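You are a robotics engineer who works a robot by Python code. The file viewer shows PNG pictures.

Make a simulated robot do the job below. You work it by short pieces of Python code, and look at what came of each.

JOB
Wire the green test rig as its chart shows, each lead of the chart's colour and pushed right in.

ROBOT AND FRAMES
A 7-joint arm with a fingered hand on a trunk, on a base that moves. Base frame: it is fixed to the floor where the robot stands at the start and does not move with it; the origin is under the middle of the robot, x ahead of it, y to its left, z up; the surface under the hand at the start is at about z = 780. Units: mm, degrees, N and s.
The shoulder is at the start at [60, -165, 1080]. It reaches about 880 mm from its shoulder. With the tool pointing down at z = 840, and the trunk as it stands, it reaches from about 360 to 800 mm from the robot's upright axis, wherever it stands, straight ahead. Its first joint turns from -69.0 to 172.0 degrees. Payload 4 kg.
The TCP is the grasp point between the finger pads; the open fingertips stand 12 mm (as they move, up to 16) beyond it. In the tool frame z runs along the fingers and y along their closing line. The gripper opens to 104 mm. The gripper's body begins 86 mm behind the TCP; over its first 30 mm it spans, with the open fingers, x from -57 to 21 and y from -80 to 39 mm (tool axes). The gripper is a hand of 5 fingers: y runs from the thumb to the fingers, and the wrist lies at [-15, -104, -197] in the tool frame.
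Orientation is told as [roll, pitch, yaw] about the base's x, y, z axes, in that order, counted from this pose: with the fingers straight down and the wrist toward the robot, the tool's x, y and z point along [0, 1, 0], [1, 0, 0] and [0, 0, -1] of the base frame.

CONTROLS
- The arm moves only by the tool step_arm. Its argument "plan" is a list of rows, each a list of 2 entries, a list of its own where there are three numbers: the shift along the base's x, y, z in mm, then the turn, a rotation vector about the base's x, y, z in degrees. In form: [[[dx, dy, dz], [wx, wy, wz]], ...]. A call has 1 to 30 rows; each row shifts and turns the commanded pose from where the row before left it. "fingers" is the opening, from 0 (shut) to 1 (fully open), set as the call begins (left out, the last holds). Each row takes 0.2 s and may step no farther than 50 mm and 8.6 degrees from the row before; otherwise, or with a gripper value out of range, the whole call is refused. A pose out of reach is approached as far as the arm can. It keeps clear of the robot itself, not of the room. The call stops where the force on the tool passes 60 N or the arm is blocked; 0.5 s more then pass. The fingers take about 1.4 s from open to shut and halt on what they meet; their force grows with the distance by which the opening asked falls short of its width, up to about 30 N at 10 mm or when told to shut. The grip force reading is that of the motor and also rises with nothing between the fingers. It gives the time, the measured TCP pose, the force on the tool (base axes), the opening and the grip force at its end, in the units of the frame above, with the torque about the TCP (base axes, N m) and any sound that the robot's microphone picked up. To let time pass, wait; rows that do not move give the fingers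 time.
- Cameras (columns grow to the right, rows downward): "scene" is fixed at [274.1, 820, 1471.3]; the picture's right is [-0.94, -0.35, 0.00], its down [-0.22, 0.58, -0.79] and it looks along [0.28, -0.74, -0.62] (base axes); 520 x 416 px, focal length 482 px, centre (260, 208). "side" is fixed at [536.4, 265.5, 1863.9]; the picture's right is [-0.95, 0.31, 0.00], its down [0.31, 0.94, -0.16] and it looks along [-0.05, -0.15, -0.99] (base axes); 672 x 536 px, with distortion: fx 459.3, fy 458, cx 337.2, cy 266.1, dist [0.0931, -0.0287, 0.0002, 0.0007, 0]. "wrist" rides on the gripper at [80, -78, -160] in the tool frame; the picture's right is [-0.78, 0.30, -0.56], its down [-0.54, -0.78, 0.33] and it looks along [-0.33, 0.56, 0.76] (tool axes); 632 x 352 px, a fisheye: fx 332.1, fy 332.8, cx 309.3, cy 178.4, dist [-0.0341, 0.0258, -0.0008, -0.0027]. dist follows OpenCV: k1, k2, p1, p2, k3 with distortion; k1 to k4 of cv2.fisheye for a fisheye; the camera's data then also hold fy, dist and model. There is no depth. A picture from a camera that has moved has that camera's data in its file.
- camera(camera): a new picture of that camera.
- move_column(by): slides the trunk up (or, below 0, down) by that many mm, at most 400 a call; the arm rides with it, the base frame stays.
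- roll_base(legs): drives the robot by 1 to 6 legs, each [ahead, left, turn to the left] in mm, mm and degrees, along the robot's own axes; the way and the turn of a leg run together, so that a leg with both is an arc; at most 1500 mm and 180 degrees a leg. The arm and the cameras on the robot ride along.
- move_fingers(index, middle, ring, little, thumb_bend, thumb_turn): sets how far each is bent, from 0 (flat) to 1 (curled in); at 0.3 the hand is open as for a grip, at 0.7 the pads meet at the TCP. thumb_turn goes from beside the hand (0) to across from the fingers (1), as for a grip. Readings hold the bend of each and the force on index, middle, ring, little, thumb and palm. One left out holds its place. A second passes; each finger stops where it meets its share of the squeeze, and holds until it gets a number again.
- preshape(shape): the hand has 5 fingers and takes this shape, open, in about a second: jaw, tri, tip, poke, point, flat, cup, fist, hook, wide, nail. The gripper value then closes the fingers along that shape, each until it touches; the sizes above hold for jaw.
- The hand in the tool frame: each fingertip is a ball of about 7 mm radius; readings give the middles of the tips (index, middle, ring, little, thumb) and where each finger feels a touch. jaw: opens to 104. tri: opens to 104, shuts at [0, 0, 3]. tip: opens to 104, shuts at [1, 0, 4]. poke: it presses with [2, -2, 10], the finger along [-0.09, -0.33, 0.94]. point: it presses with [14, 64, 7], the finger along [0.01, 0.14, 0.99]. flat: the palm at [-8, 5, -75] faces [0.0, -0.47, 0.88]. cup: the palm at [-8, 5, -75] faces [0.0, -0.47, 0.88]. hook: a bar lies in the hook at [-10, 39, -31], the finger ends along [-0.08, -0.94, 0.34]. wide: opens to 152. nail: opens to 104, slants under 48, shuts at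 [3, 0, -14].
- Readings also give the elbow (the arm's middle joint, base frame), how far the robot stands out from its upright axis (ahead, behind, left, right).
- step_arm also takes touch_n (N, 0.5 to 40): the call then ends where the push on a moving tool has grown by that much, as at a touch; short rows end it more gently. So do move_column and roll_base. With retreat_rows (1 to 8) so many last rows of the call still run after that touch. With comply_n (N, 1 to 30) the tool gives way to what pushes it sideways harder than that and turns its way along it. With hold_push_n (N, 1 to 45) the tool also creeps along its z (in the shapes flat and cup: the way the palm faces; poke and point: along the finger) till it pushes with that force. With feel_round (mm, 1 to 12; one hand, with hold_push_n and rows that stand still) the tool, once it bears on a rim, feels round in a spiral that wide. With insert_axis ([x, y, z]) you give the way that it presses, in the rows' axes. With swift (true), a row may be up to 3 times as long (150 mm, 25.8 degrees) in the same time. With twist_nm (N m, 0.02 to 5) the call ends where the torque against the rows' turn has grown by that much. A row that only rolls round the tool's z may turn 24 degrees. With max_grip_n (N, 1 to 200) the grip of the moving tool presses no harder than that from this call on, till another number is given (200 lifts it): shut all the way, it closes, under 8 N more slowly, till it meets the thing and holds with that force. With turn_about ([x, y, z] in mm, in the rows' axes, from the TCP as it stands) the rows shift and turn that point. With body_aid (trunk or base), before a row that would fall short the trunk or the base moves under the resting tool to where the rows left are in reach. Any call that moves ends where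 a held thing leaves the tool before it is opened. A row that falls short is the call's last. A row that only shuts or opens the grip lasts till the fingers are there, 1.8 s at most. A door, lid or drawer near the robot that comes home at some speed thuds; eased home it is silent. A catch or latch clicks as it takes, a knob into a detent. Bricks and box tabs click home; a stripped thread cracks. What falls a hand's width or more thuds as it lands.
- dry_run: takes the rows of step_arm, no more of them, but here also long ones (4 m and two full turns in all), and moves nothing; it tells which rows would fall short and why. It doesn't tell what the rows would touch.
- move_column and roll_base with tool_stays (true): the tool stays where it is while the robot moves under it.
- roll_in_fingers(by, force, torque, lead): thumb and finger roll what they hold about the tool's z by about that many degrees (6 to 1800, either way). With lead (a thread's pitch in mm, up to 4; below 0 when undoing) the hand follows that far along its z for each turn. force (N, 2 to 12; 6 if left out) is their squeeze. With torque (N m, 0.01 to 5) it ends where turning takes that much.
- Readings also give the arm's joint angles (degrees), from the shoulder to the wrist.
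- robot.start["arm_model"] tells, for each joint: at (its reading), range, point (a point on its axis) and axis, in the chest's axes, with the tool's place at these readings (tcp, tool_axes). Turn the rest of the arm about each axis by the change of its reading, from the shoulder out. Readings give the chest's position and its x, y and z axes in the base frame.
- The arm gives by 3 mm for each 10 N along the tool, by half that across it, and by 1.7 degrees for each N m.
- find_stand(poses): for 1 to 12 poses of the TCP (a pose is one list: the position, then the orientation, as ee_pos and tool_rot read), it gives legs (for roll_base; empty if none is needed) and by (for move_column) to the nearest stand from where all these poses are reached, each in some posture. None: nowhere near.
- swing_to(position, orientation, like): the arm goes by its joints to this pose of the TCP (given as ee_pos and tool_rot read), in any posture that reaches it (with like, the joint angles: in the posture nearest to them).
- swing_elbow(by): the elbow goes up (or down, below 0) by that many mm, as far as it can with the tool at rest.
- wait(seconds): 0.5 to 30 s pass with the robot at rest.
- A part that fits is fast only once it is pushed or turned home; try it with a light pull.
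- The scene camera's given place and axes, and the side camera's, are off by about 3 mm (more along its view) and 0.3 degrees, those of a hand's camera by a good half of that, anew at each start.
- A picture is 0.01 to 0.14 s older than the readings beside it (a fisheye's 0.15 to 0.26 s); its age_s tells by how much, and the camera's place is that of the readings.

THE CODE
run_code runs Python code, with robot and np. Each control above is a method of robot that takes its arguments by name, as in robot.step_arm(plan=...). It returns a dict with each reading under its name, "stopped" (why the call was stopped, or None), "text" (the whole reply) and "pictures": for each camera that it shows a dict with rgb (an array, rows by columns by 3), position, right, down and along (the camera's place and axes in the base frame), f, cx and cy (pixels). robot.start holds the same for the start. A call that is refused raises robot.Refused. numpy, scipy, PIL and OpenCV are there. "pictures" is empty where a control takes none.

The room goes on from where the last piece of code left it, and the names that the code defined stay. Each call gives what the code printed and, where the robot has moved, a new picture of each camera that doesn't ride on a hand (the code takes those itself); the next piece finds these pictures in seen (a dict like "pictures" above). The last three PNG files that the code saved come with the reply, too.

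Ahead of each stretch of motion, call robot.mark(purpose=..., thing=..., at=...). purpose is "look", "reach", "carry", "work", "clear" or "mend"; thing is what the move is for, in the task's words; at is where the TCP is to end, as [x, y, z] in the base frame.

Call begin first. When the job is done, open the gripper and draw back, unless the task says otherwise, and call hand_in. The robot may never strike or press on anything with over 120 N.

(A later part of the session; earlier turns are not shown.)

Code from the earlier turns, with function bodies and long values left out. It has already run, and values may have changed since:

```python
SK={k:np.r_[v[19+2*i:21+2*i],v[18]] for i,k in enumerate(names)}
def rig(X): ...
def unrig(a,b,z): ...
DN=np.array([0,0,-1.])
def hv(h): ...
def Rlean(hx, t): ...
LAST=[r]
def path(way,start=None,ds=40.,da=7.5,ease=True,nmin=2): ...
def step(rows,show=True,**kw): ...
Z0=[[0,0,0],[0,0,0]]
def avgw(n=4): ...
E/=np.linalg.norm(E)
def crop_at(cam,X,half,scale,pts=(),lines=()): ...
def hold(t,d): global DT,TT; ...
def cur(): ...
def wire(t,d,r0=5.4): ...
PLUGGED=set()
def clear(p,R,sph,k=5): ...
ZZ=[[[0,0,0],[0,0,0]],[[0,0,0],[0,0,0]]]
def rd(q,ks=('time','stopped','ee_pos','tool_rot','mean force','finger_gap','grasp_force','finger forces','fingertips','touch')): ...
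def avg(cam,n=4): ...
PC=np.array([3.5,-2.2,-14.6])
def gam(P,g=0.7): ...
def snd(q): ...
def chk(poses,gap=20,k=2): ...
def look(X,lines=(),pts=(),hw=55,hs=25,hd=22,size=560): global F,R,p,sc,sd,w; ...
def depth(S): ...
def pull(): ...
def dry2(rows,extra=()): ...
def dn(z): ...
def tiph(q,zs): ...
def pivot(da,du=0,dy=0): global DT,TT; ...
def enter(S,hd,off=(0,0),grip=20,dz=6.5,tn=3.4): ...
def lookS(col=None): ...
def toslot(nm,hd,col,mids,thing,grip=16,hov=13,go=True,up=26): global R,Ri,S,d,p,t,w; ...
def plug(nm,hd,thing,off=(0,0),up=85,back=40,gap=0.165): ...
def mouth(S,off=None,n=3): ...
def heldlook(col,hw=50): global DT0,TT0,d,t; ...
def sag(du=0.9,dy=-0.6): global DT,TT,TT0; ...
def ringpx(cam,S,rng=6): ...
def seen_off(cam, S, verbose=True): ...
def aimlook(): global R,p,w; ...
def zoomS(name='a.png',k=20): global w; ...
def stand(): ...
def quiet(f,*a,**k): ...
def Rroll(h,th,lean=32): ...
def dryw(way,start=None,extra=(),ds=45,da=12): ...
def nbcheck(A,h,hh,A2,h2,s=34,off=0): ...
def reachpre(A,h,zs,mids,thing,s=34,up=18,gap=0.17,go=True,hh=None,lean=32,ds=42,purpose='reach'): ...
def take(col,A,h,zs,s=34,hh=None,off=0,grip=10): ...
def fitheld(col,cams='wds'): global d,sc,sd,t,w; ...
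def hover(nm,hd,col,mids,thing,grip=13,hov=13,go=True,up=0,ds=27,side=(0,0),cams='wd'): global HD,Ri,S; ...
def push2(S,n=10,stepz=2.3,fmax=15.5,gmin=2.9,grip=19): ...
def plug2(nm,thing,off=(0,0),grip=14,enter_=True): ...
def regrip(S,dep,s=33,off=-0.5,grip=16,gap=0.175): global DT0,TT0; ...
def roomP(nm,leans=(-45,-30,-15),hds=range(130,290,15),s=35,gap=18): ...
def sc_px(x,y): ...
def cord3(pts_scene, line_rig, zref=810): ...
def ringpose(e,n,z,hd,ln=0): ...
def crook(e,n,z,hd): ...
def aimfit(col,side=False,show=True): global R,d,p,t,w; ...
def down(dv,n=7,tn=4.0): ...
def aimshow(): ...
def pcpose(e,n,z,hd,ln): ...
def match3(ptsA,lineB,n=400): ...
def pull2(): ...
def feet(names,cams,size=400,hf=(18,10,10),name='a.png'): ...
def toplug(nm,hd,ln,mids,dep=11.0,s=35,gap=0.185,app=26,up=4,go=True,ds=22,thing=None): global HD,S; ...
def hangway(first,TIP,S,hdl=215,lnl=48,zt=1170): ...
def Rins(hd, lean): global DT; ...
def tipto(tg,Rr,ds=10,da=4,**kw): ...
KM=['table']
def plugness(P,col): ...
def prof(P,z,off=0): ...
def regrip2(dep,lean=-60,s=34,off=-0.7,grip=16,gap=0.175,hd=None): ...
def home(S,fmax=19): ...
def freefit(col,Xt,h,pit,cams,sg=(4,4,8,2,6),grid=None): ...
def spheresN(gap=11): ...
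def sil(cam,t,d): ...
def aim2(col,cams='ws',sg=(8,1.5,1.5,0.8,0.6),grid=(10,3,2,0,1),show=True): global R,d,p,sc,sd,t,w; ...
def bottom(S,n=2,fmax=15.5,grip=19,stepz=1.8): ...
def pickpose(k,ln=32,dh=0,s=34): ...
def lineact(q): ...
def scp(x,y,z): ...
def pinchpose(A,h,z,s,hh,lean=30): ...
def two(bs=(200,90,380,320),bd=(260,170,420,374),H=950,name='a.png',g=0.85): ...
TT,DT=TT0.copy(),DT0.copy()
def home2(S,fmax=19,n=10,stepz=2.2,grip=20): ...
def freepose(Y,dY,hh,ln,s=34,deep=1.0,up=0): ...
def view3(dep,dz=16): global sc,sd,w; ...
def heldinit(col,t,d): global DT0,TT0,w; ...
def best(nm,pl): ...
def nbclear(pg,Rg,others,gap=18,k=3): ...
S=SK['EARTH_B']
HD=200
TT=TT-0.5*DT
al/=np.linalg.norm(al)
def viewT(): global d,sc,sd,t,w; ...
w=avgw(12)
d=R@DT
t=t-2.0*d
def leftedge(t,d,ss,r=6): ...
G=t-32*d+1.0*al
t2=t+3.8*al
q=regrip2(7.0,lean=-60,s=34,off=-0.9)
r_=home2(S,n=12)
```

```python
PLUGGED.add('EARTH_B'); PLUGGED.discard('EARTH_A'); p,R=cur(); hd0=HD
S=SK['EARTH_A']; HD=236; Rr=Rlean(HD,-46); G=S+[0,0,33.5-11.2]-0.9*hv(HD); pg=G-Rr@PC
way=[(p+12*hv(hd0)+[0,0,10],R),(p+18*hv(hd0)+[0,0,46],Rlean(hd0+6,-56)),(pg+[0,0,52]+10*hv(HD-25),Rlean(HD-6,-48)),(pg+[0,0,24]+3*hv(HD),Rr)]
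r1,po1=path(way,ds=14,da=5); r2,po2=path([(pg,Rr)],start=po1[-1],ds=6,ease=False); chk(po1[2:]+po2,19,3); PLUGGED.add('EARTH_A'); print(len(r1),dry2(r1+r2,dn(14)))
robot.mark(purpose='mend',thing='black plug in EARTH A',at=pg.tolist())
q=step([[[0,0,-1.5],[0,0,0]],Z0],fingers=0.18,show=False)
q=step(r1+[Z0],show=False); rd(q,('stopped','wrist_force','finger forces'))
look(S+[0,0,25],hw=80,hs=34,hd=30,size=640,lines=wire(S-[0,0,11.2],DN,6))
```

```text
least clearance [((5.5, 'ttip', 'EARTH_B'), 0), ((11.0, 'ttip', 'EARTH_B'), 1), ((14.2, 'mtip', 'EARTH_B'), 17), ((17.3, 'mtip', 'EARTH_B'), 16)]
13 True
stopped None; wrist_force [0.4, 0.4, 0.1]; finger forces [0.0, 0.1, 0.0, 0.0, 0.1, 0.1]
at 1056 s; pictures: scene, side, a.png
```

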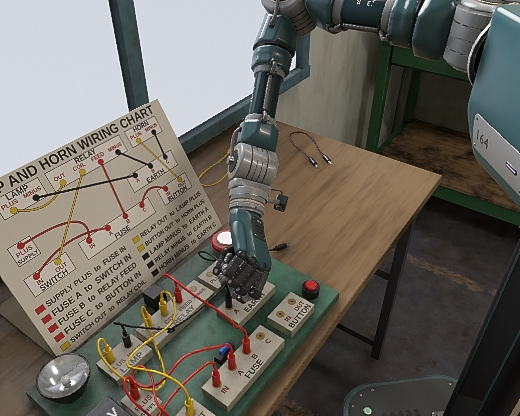

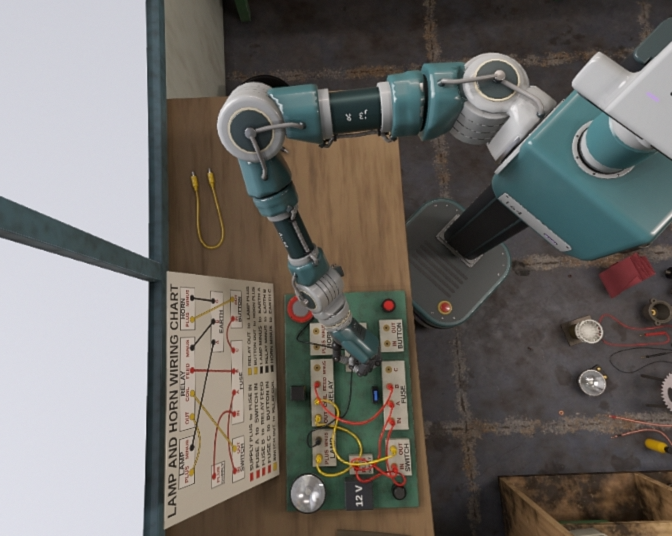

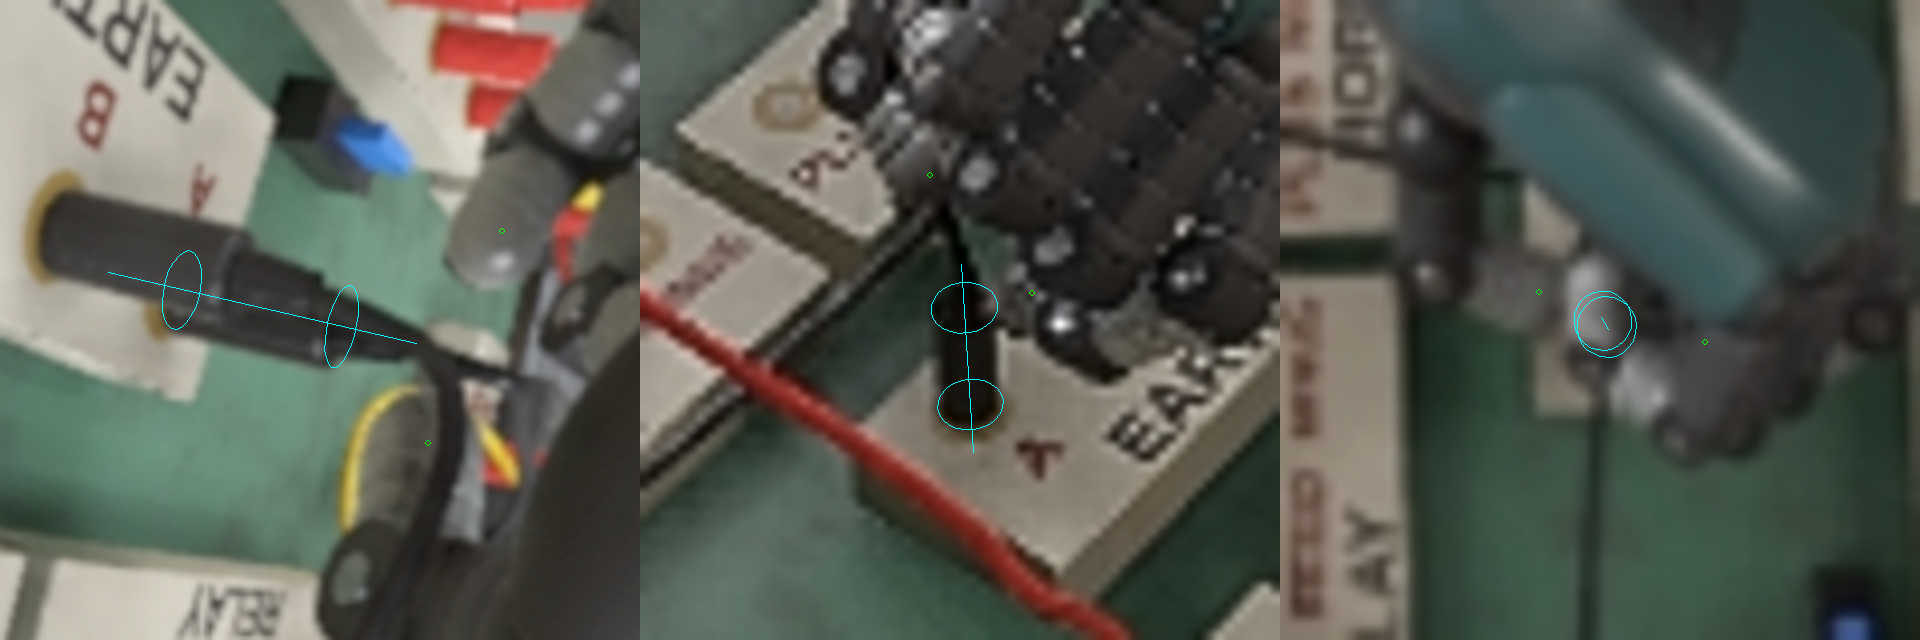

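```python
q=step(r2+ZZ,touch_n=3,show=False); rd(q,('stopped','mean force','finger forces','touch'))
p,R=cur(); X=p+R@PC-S; print('PC-S near %.1f index side %.1f up %.1f'%(X@hv(HD),X@hv(HD-90),X[2]))
if not q['stopped']:
    q=step([Z0]*3,fingers=0.0,max_grip_n=18,show=False); hold(S-[0,0,11.2],DN); lineact(q); print(q['touch'],q['finger forces'])
    if q['finger_gap']>4.5:
        robot.mark(purpose='work',thing='black plug in EARTH A',at=(p+[0,0,-3]).tolist())
        for i in range(7):
            f=np.array(q['mean force']); c=np.clip(np.sign(f[:2])*np.maximum(np.abs(f[:2])-0.5,0)*0.4,-0.7,0.7)
            q=step([[[c[0],c[1],-2.2],[0,0,0]]]+ZZ,show=False,max_grip_n=20); lineact(q)
            if q['mean force'][2]>16 or q['finger_gap']<3.5: break
view3(13.4,14)
```

```text
stopped None; mean force [-0.67, -0.04, 2.21]; finger forces [0.0, 0.8, 0.0, 0.0, 0.0, 0.1]; touch [None, [-6.9, -0.8, -26.2], None, None, None]
PC-S near -0.3 index side 1.0 up 22.3
F [-0.28, 0.34, 2.23] gap 3.8 line near 0.0 index 18.8 | pinch near -0.5 index 0.2 up 21.1 | depth 11.2 []
[[5.4, 3.2, -12.5], None, None, None, [3.1, -8.7, -15.1]] [17.9, 0.0, 0.0, 0.0, 18.4, 0.0]
at 1060 s; pictures: scene, side, a.png
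```

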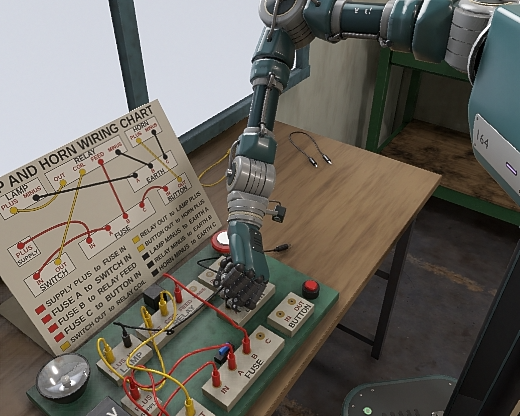

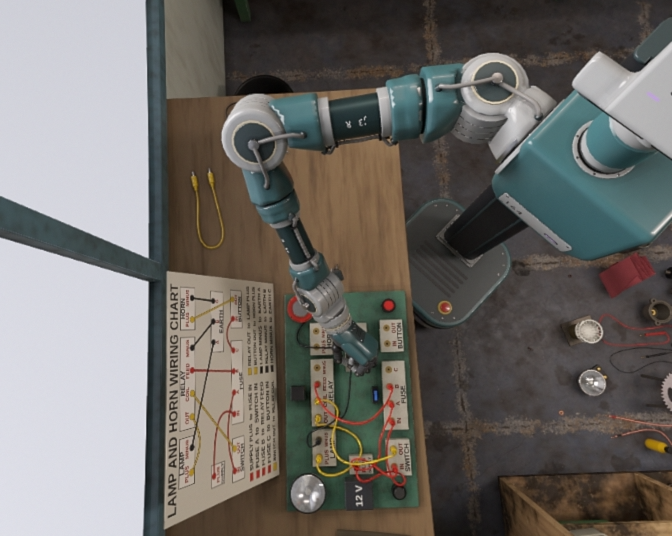

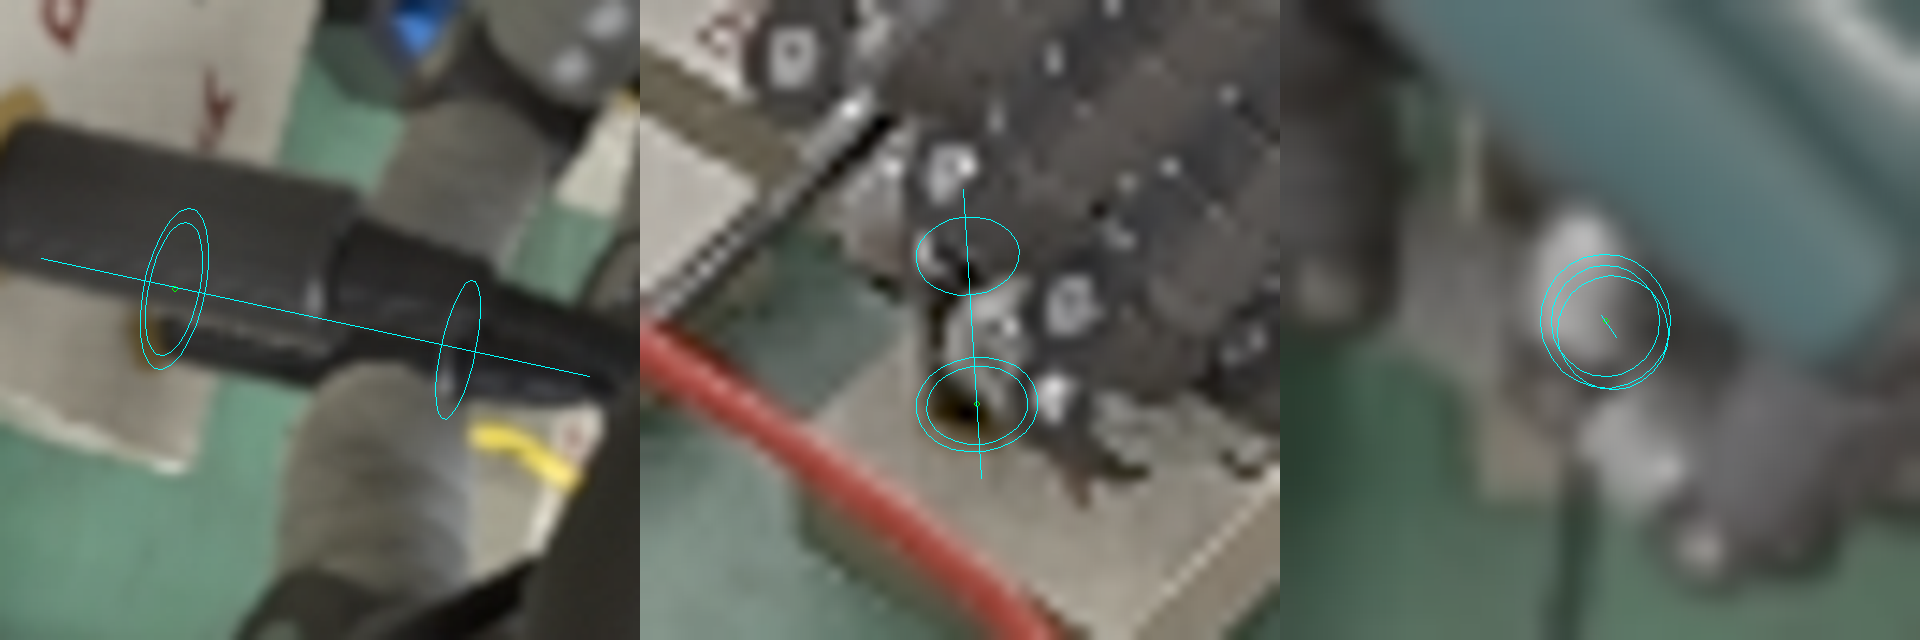

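```python
robot.mark(purpose='work',thing='black plug in EARTH A',at=(p+[0,0,-3]).tolist())
w0=w
for i in range(7):
    f=np.array(q['mean force']); c=np.clip(np.sign(f[:2])*np.maximum(np.abs(f[:2])-0.5,0)*0.4,-0.7,0.7)-0.25*hv(HD)[:2]
    q=step([[[c[0],c[1],-2.1],[0,0,0]]]+ZZ,show=False,max_grip_n=20); lineact(q); print('    ',q['finger forces'])
    if q['mean force'][2]>17 or q['finger_gap']<2.8: break
view3(13.4,14)
```

```text
F [0.14, 0.83, 3.38] gap 3.7 line near 7.2 index 11.6 | pinch near -0.2 index 0.6 up 21.0 | depth 11.6 []
     [21.3, 0.1, 0.1, 0.1, 20.9, 0.0]
F [0.19, 0.05, 7.81] gap 3.6 line near -6.3 index 5.0 | pinch near -0.1 index 2.9 up 20.1 | depth 12.3 []
     [21.8, 0.1, 0.0, 0.1, 22.1, 0.0]
F [0.58, -1.16, 10.96] gap 3.6 line near -2.1 index 5.7 | pinch near -1.4 index 1.5 up 20.4 | depth 12.8 []
     [22.4, 0.1, 0.0, 0.0, 23.7, 0.0]
F [0.33, -1.43, 13.24] gap 4.1 line near -1.4 index 3.9 | pinch near -1.8 index 0.8 up 18.4 | depth 14.1 []
     [23.4, 0.0, 0.0, 0.0, 24.3, 0.0]
F [0.48, -1.04, 16.04] gap 4.5 line near -1.5 index 4.5 | pinch near -1.1 index 1.1 up 18.4 | depth 14.5 []
     [24.1, 0.0, 0.0, 0.0, 25.2, 0.0]
F [1.71, -1.35, 17.91] gap 4.4 line near -1.5 index 7.2 | pinch near -2.0 index 0.9 up 17.7 | depth 16.2 []
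     [23.7, 0.1, 0.1, 0.0, 26.1, 0.0]
at 1064 s; pictures: scene, side, a.png
```

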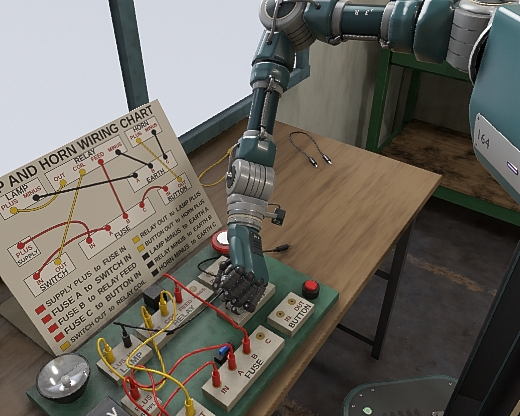

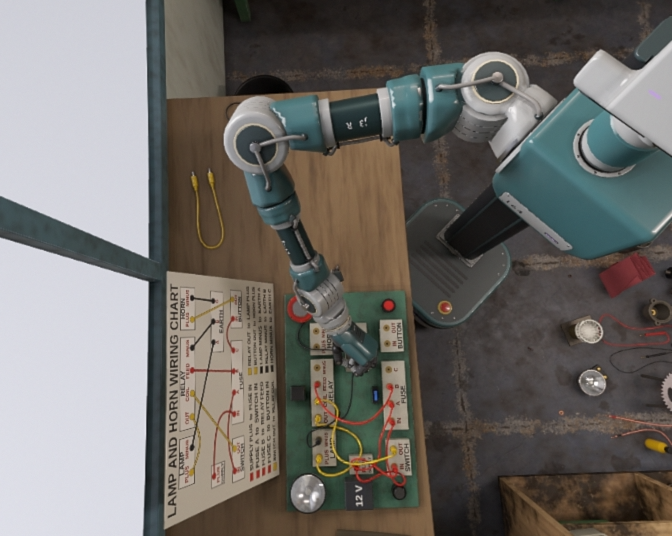

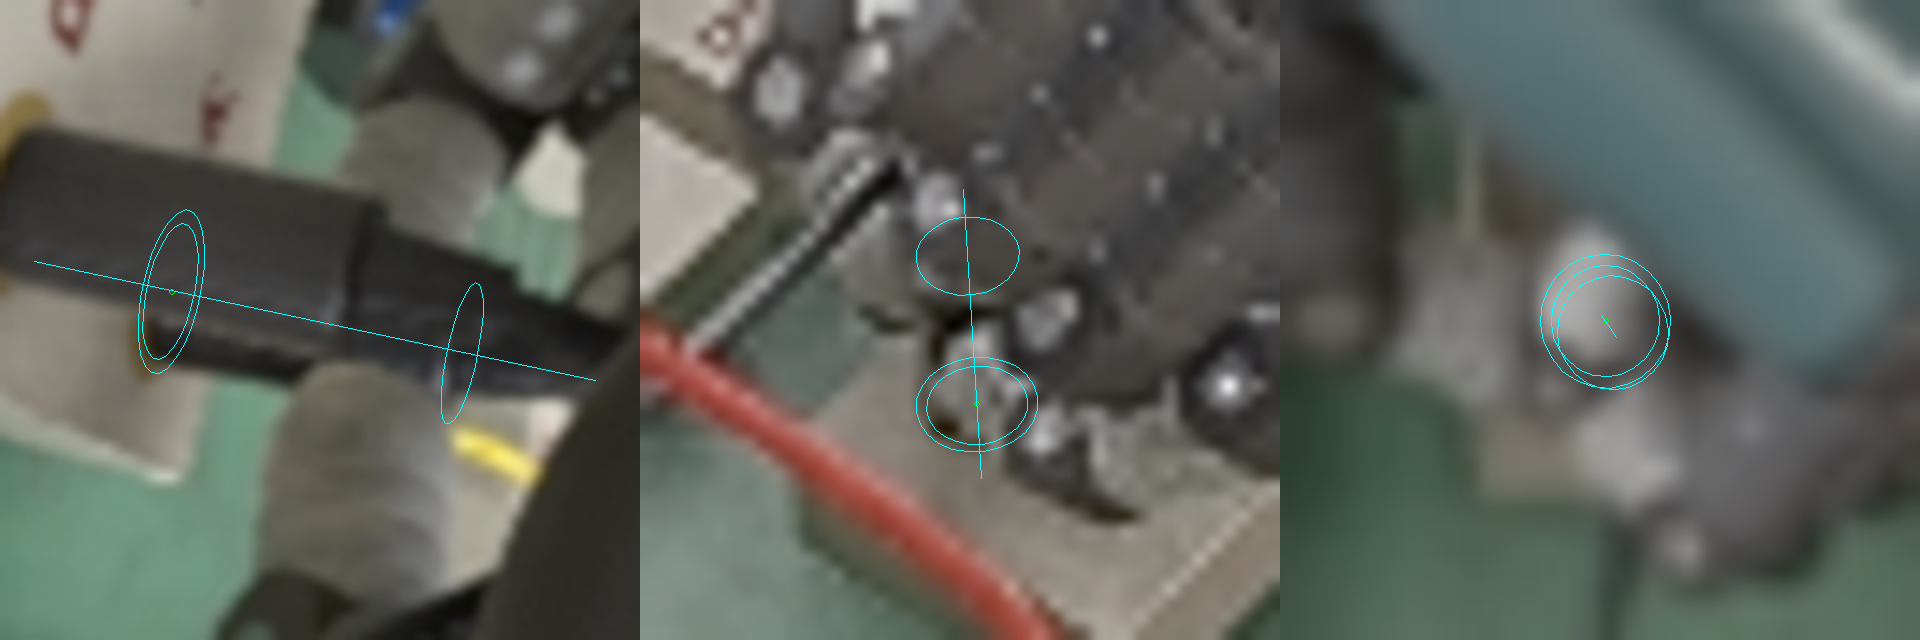

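```python
for i in range(2):
    sh=(0.7*hv(HD+90)+0.3*hv(HD))
    q=step([[[sh[0],sh[1],-1.6],[0,0,0]]]+ZZ,show=False); lineact(q); print('    ',q['finger forces'],q['touch'])
    if snd(q) or q['mean force'][2]>21.5 or q['finger_gap']<2.8: break
view3(13.4,14)
```

```text
F [2.02, 0.02, 19.29] gap 4.5 line near -0.9 index 7.0 | pinch near -1.4 index 0.7 up 17.0 | depth 17.2 []
     [23.9, 0.1, 0.0, 0.0, 26.0, 0.0] [[4.8, 4.1, -13.7], None, None, None, [1.1, -7.7, -16.8]]
F [0.5, 0.36, 20.72] gap 4.3 line near -2.3 index 4.1 | pinch near -2.0 index 0.5 up 17.5 | depth 17.6 []
     [24.4, 0.5, 0.0, 0.0, 25.5, 0.0] [[3.7, 3.9, -14.9], [-8.6, 0.9, -30.5], None, None, [0.5, -7.6, -16.3]]
at 1065 s; pictures: scene, side, a.png
```

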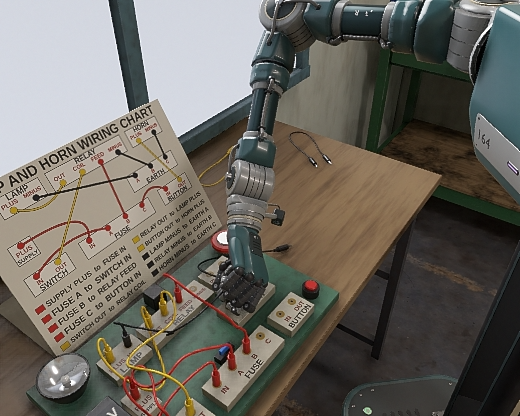

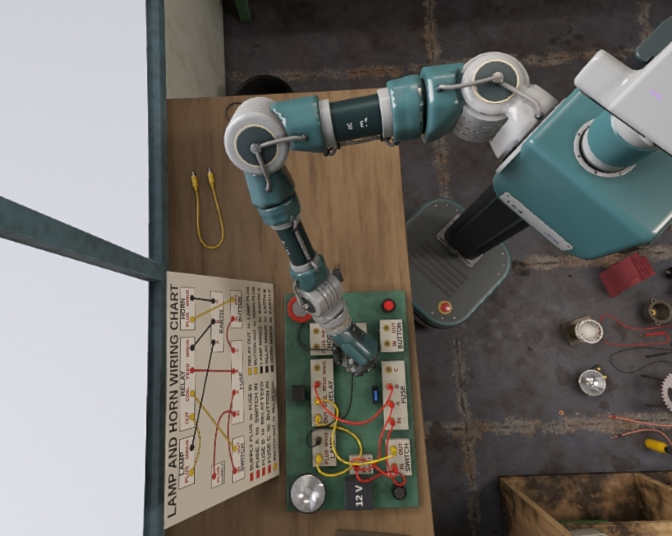

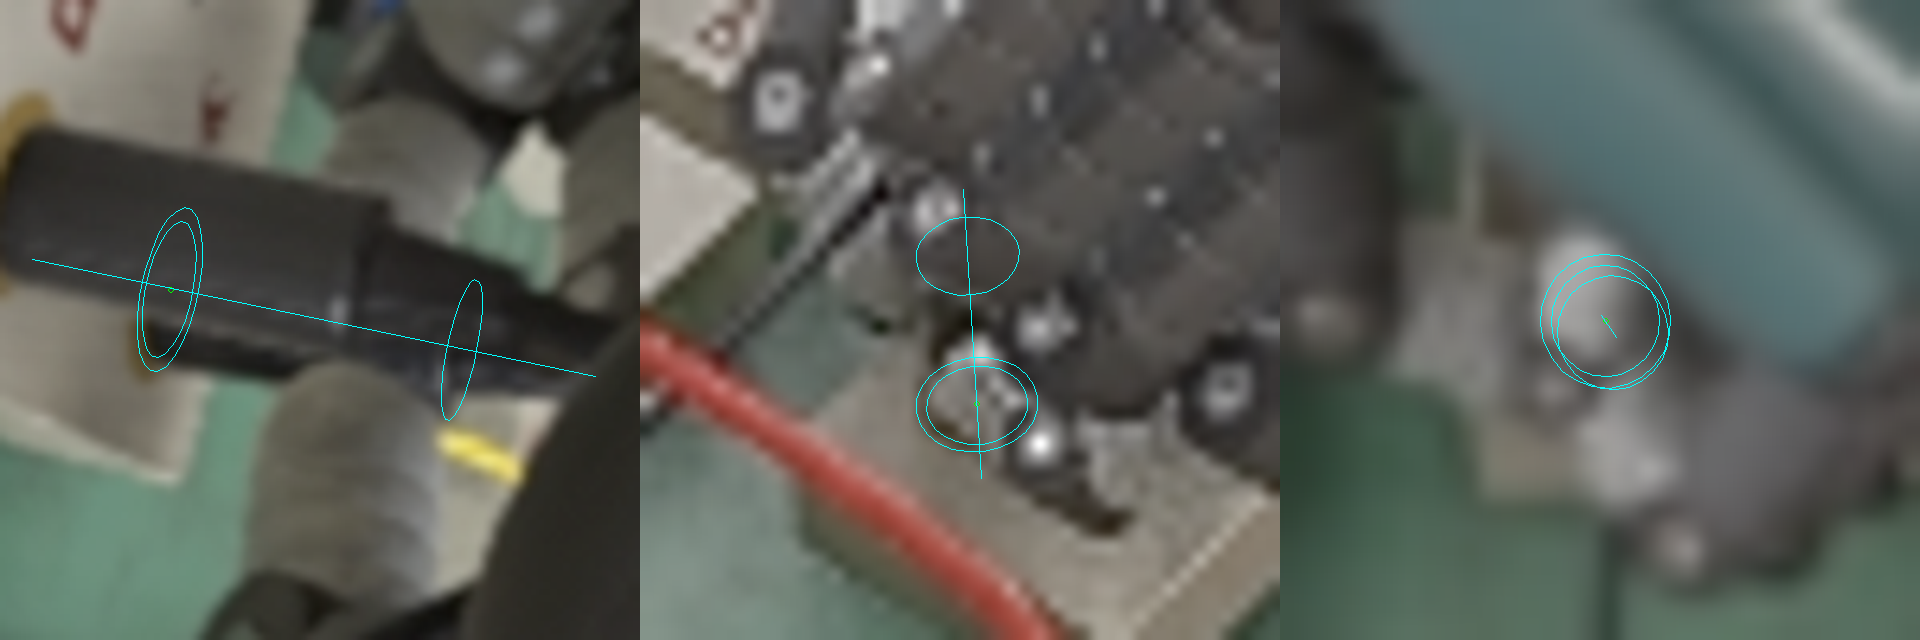

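```python
q=pull2(); sc=avg('scene',14); KM[0]='table'
A,dA,hA,pA=freefit('K',unrig(-160,-45,783),246,14,[sc],sg=(8,8,10,0.7,6),grid=(10,10,12,0,8)); print(rig(A),hA,pA,'pinch',rig(A-34*dA),'tail',rig(A-53*dA))
im,box=crop_at(gam(sc,0.7),A-25*dA,26,16,[],wire(A,dA,6)); im.save('a.png')
for ln in (6,12,18):
  for hh in (hA-10,hA,hA+10):
    print(ln,round(hh),clear(*freepose(A,dA,hh,ln),spheresN(18),4))
```

```text
pull [-0.89, 2.9, -3.08] 2.2 depth 13.6 []
edges [13] rms 0.36 x [ 1.23  5.67  0.76 -0.03 -0.49] sd [2.05 1.13 5.8  0.7  5.24] bias [0.45]
[-160.56  -50.45  783.2 ] 246.75569984161606 13.510764805856995 pinch [-127.74  -46.45  791.14] tail [-109.4   -44.22  795.58]
6 237 [(1.1, 'rPIP', 'board'), (2.0, 'itip', 'table'), (2.5, 'ttip', 'table'), (6.9, 'rDIP', 'board')]
6 247 [(1.5, 'rPIP', 'board'), (2.0, 'itip', 'table'), (2.5, 'ttip', 'table'), (7.2, 'rDIP', 'board')]
6 257 [(2.0, 'itip', 'table'), (2.5, 'ttip', 'table'), (4.2, 'rPIP', 'board'), (7.2, 'tIP', 'table')]
12 237 [(-2.5, 'rPIP', 'board'), (1.8, 'lPIP', 'board'), (2.0, 'itip', 'table'), (2.5, 'ttip', 'table')]
12 247 [(-2.5, 'rPIP', 'board'), (1.8, 'lPIP', 'board'), (2.0, 'itip', 'table'), (2.5, 'ttip', 'table')]
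12 257 [(0.0, 'rPIP', 'board'), (1.8, 'lPIP', 'board'), (2.0, 'itip', 'table'), (2.5, 'ttip', 'table')]
18 237 [(-6.4, 'rPIP', 'board'), (-4.1, 'lPIP', 'board'), (-1.5, 'rDIP', 'board'), (-1.5, 'lDIP', 'board')]
18 247 [(-6.4, 'rPIP', 'board'), (-4.1, 'lPIP', 'board'), (-1.5, 'lDIP', 'board'), (-1.4, 'rDIP', 'board')]
18 257 [(-4.1, 'lPIP', 'board'), (-3.7, 'rPIP', 'board'), (-1.5, 'lDIP', 'board'), (-0.6, 'rDIP', 'board')]
at 1068 s; pictures: scene, side, a.png
```

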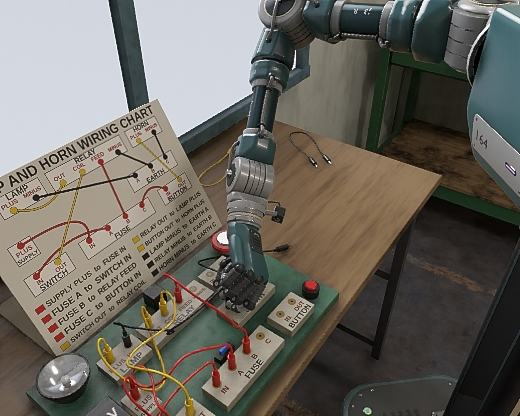

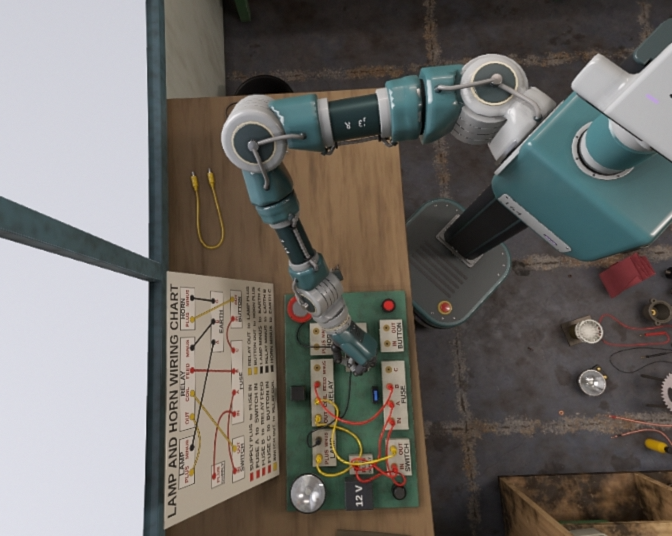

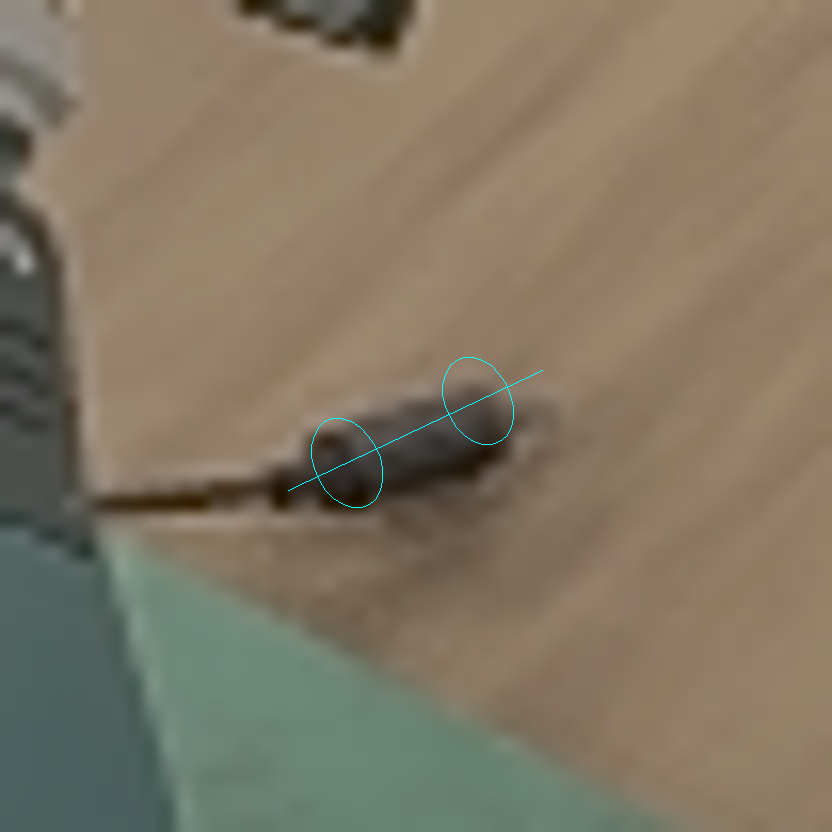

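```python
A,dA,hA,pA=freefit('K',unrig(-157,-53,783),241,17,[sc],sg=(3,3,4,0.7,5)); print(rig(A),hA,pA)
p,R=cur(); pre=freepose(A,dA,hA+4,5,up=28)
way=[(p+[0,0,22]+3*hv(HD),R),(p+[0,0,62]+8*hv(HD),Rlean(HD,-42)),pcpose(-10,-80,935,238,-25),(pre[0]+[0,0,70]+20*E,Rlean(hA+2,0)),(pre[0]+[0,0,25],pre[1]),pre]
r1,po1=path(way[:2],ds=14,da=5,ease=False); r2,po2=path(way[2:],start=po1[-1],ds=34,da=7.5); chk(po1[3:]+po2,18); print(len(r1),len(r2),dry2(r1+r2,dn(26)))
robot.mark(purpose='clear',thing='black plug in EARTH A',at=way[1][0].tolist())
q=step([[[-0.5,1.2,-1.5],[0,0,0]],Z0],fingers=0.175,show=False)
q=step(r1,show=False); rd(q,('stopped','wrist_force','finger forces'))
robot.mark(purpose='reach',thing='free plug of the black lead',at=(pre[0]-[0,0,28]).tolist())
q=step(r2+ZZ,show=False); rd(q,('stopped','mean force','finger_gap'))
w=avgw(8); sc=avg('scene',10); sd=avg('side',4)
A,dA,hA,pA=freefit('K',A,hA,pA,[w,sc],sg=(5,4,6,0.7,5),grid=(5,4,6,0,6)); print(rig(A),hA,pA,'pinch',rig(A-34*dA))
look(A-24*dA,lines=wire(A,dA,6),hw=90,hs=34,hd=34,size=640); sc=avg('scene',12); feet(['EARTH_A','EARTH_B','LAMP_MINUS','RELAY_FEED'],[gam(sc,0.65)],size=480,hf=(11,),name='b.png')
```

```text
edges [12] rms 0.29 x [-0.59 -0.04 -0.15 -0.03  0.54] sd [1.59 1.31 3.48 0.68 3.69] bias [0.68]
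[-156.34  -52.89  782.73] 240.84536559883514 17.535681318584608
least clearance [((12.7, 'itip', 'EARTH_A'), 0), ((23.5, 'itip', 'EARTH_A'), 1), ((30.9, 'mPIP', 'board'), 13)]
5 10 True
stopped None; wrist_force [-0.6, 0.6, -0.8]; finger forces [0.0, 0.1, 0.1, 0.0, 0.0, 0.1]
stopped None; mean force [0.3, 0.02, -0.06]; finger_gap 19.0
edges [13, 3] rms 0.33 x [ 1.02  0.46 -2.91 -0.08  0.31] sd [0.29 0.31 1.76 0.66 3.34] bias [ 0.78 -0.07]
[-156.87  -54.81  782.52] 237.9380903810918 17.84883102580547 pinch [-125.72  -46.02  792.94]
at 1073 s; pictures: scene, side, a.png, b.png
```

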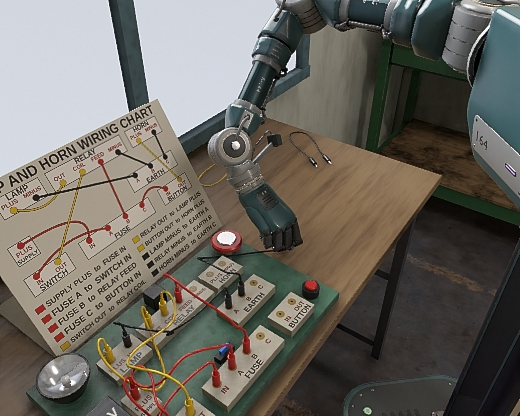

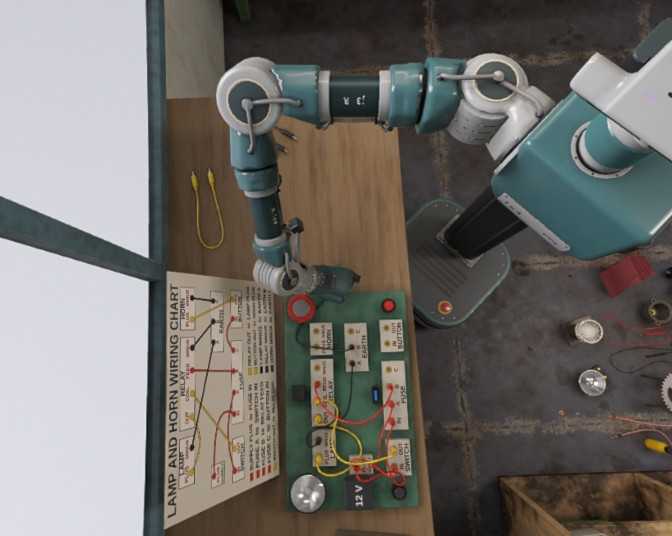

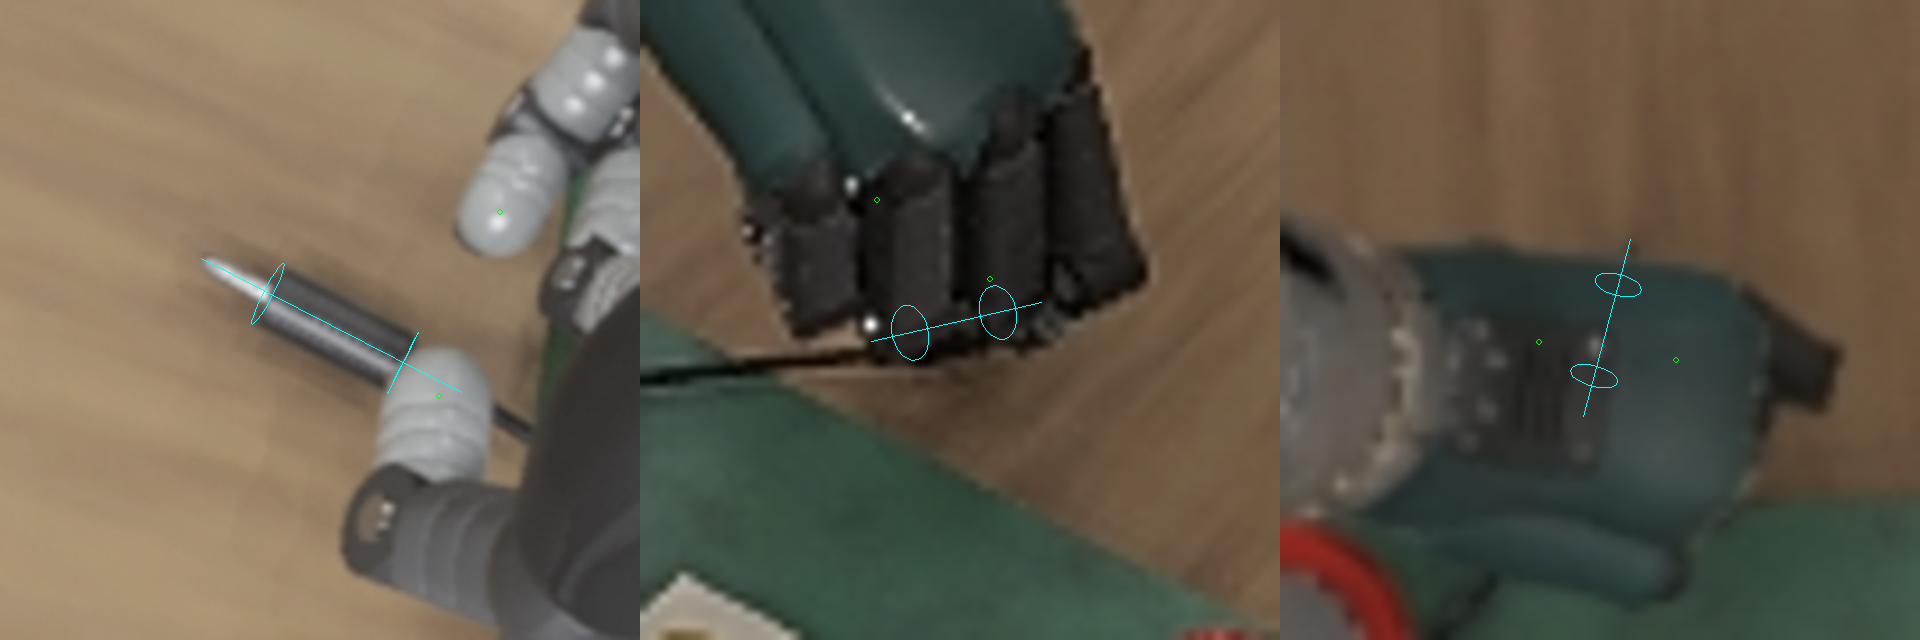

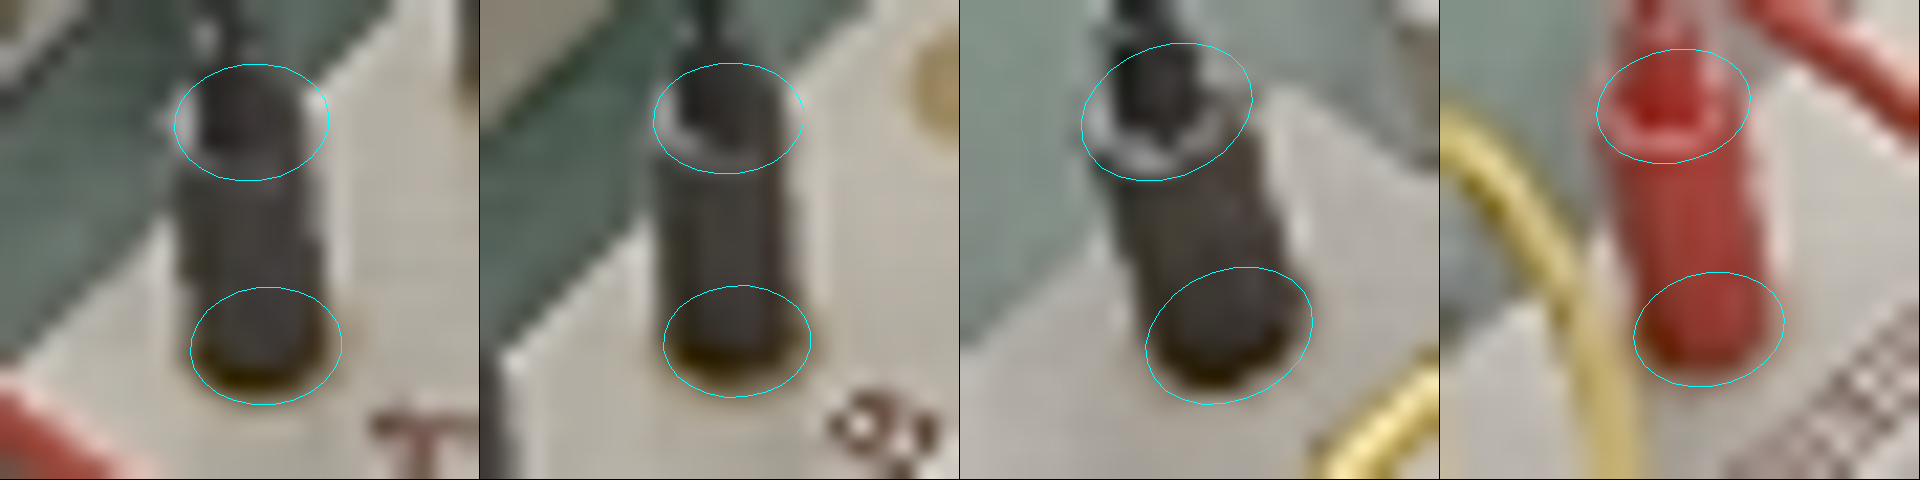

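```python
def freetake(col,A,hA,pA,ln,dh=0,s=33,deep=1.8,zs=780,grip=12,corr=1.0):
    global w
    dA=hv(hA)*np.cos(np.radians(pA))+DN*np.sin(np.radians(pA)); A=A+corr*hv(hA-90)-0.8*corr*dA
    gp=freepose(A,dA,hA+dh,ln,s=s,deep=deep); print(clear(*gp,spheresN(18),4))
    rows=path([(gp[0]+[0,0,12],gp[1]),gp],ds=5,da=3,ease=False)[0]
    q=step(rows+[Z0],touch_n=2.5,show=False); rd(q,('stopped','wrist_force','finger forces','touch')); print(tiph(q,zs))
    w=avgw(6); A2,dA2,hA2,pA2=freefit(col,A,hA,pA,[w],sg=(4,3,5,0.7,6),grid=(4,3,4,0,6)); p,R=cur(); X=R.T@(A2-s*dA2-p)-PC; print(rig(A2),hA2,pA2,'plug point - PC in tool',X)
    if max(q['finger forces'])<1.8 and abs(X[0])<4.5 and abs(X[1])<3.5 and X[2]<1.0:
        q=step([Z0]*4,fingers=0.0,max_grip_n=grip,show=False); rd(q,('mean force','finger_gap','grasp_force','finger forces','fingertips','touch'))
        return heldinit(col,A2,dA2)
    print('NOT CLOSED'); look(A2-24*dA2,lines=wire(A2,dA2,6),hw=70,hs=34,hd=34,size=560); return A2,dA2
t,d=freetake('K',A,hA,pA,5,dh=5)
```

```text
[(2.7, 'rPIP', 'board'), (3.0, 'itip', 'table'), (3.5, 'ttip', 'table'), (7.7, 'rDIP', 'board')]
stopped None; wrist_force [0.0, -0.3, 0.7]; finger forces [0.1, 0.0, 1.1, 0.0, 0.0, 0.1]; touch [None, None, [-31.0, 25.0, -27.1], None, None]
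[12.0, 13.2]
edges [16] rms 0.52 x [ 1.2  -2.9  -0.   -0.11  2.36] sd [0.3  0.39 2.23 0.69 4.35] bias [0.61]
[-157.45  -53.01  781.59] 237.93808804142824 20.21371250456307 plug point - PC in tool [ 2.97 -1.84 -0.79]
mean force [0.17, -0.04, 0.69]; finger_gap 7.0; grasp_force 12.5; finger forces [9.0, 0.0, 0.1, 0.0, 9.0, 0.1]; fingertips [[4.2, 8.6, -13.8], [-9.7, -3.8, -56.4], [-24.9, -6.8, -63.1], [-36.1, -7.6, -68.9], [1.7, -12.2, -15.8]]; touch [[3.6, 4.9, -13.2], None, None, None, [1.4, -6.2, -15.5]]
edges [7] rms 0.25 x [-3.03  1.53  0.09  0.39 -0.28] sd [5.65 2.86 0.57 0.83 0.45] bias [0.23]
held: TT [35.7  -2.15 -1.03] a 22.2 b -0.8
s 34.9
at 1077 s; pictures: scene, side, a.png
```

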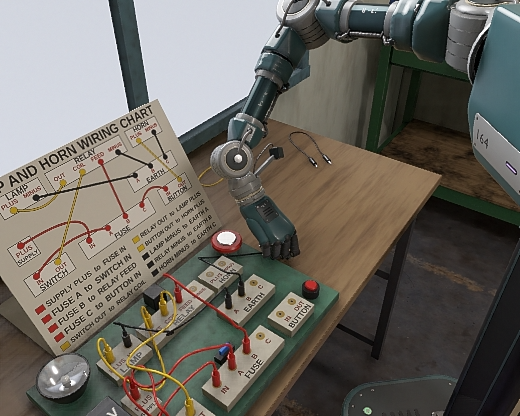

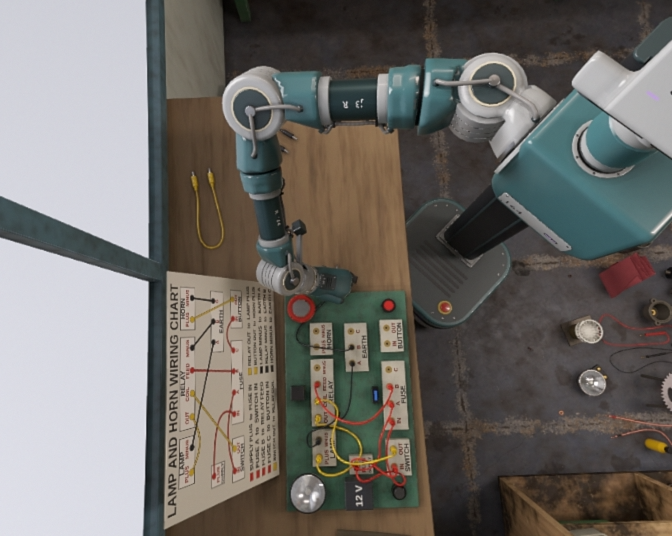

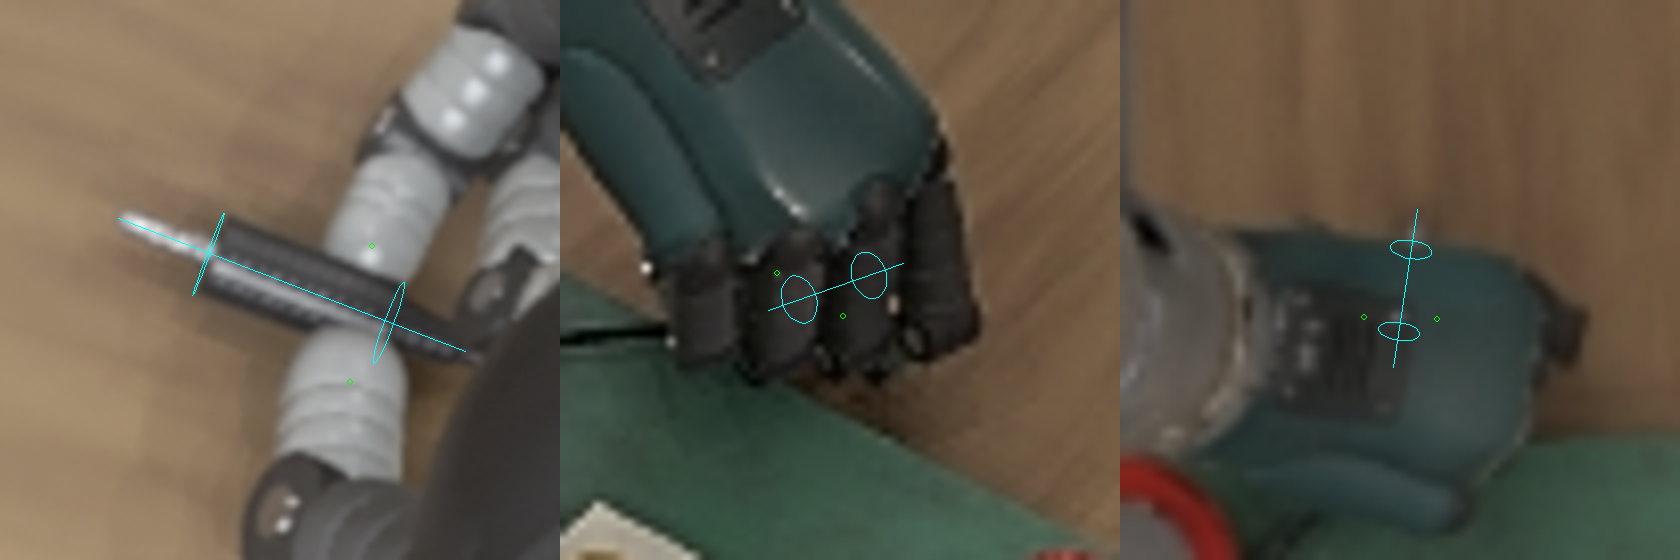

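```python
S=SK['RELAY_MINUS']
s0=(TT-PC)@DT; a_=np.radians(22); b_=np.radians(-3); DT=np.array([np.cos(a_)*np.cos(b_),np.sin(b_),np.sin(a_)*np.cos(b_)]); TT=PC+[-0.3,0.9,0.6]+s0*DT; TT0,DT0=TT.copy(),DT.copy()
for hd in (222,228,234,240):
  for ln in (-58,-62):
    Ri=Rins(hd,ln); print(hd,ln,clear(S-[0,0,13.4]-Ri@TT,Ri,spheresN(7),3))
```

```text
222 -58 [(11.5, 'itip', 'RELAY_FEED'), (13.3, 'ttip', 'RELAY'), (13.3, 'iMCP', 'EARTH_B')]
222 -62 [(7.9, 'iMCP', 'EARTH_B'), (13.1, 'iP1', 'EARTH_A'), (13.6, 'ttip', 'RELAY')]
228 -58 [(8.7, 'cam', 'horn'), (12.4, 'itip', 'RELAY_FEED'), (13.3, 'ttip', 'RELAY')]
228 -62 [(7.1, 'cam', 'horn'), (10.4, 'iMCP', 'EARTH_B'), (13.6, 'ttip', 'RELAY')]
234 -58 [(7.8, 'cam', 'horn'), (13.3, 'ttip', 'RELAY'), (13.3, 'itip', 'RELAY_FEED')]
234 -62 [(6.0, 'cam', 'horn'), (13.6, 'ttip', 'RELAY'), (14.9, 'iMCP', 'EARTH_B')]
240 -58 [(5.3, 'cam', 'horn'), (13.3, 'ttip', 'RELAY'), (14.4, 'itip', 'RELAY_FEED')]
240 -62 [(3.2, 'cam', 'horn'), (13.6, 'ttip', 'RELAY'), (15.0, 'itip', 'RELAY')]
at 1077 s; pictures: none, as the robot has not moved
```

```python
HD=225; Ri=Rins(HD,-60); pf=S+[0,0,8]-Ri@TT; p,R=cur()
way=[(p+[0,0,22]-2*E,R),pcpose(-112,-46,900,242,14),pcpose(-30,-50,1040,238,26),pcpose(95,-45,1080,232,12),pcpose(122,-12,1000,228,-26),pcpose(92,2,915,226,-52),(pf+[0,0,26],Rlean(HD,-58)),(pf,Ri)]
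rows,poses=path(way,ds=28,da=7); chk(poses[2:],7); print(len(rows),dry2(rows,dn(16)))
print([int(np.linalg.norm(a+b@(TT-53*DT)-SK['EARTH_B']-[0,0,40])) for a,b in poses])
robot.mark(purpose='carry',thing='black plug to RELAY MINUS',at=pf.tolist())
q=step(rows+ZZ,show=False); rd(q,('stopped','mean force','finger_gap','grasp_force','finger forces','fingertips','touch'))
KM[0]='bright'; r_=aim2('K','wds',sg=(12,1.5,1,1.2,0.6),grid=(15,1,1,1,1)); two(bs=(140,190,340,376),bd=(280,270,430,470),H=900,name='b.png')
```

```text
least clearance [((13.7, 'itip', 'RELAY_FEED'), 26), ((17.4, 'itip', 'RELAY_FEED'), 25), ((33.2, 'itip', 'RELAY_FEED'), 24)]
28 True
[161, 159, 153, 146, 142, 142, 145, 152, 161, 172, 182, 189, 197, 207, 220, 232, 239, 239, 233, 224, 212, 199, 185, 168, 149, 129, 110, 100, 97]
stopped None; mean force [0.28, 0.12, -0.22]; finger_gap 6.0; grasp_force 12.1; finger forces [10.2, 0.0, 0.0, 0.0, 10.3, 0.0]; fingertips [[4.4, 8.8, -14.3], [-9.0, -1.8, -58.0], [-24.1, -3.6, -65.1], [-35.9, -5.2, -70.0], [2.6, -12.3, -15.8]]; touch [[4.3, 5.1, -14.5], None, None, None, [2.5, -6.7, -14.5]]
edges [10, 6, 4] rms 0.52 x [-13.86   0.38  -0.19  -0.08  -0.37] sd [2.67 1.29 0.23 0.56 0.27] bias [-0.16  0.2  -0.16]
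held: TT [37.57 -3.21 -9.16] a 8.1 b -2.5
ring seen: side -0.1 along 3.1 score 0.20 | tip-S [-5.43 -6.82  9.38] | side as seen -2.5, along by model -8.3 | tilt 22
at 1083 s; pictures: scene, side, a.png, b.png
```

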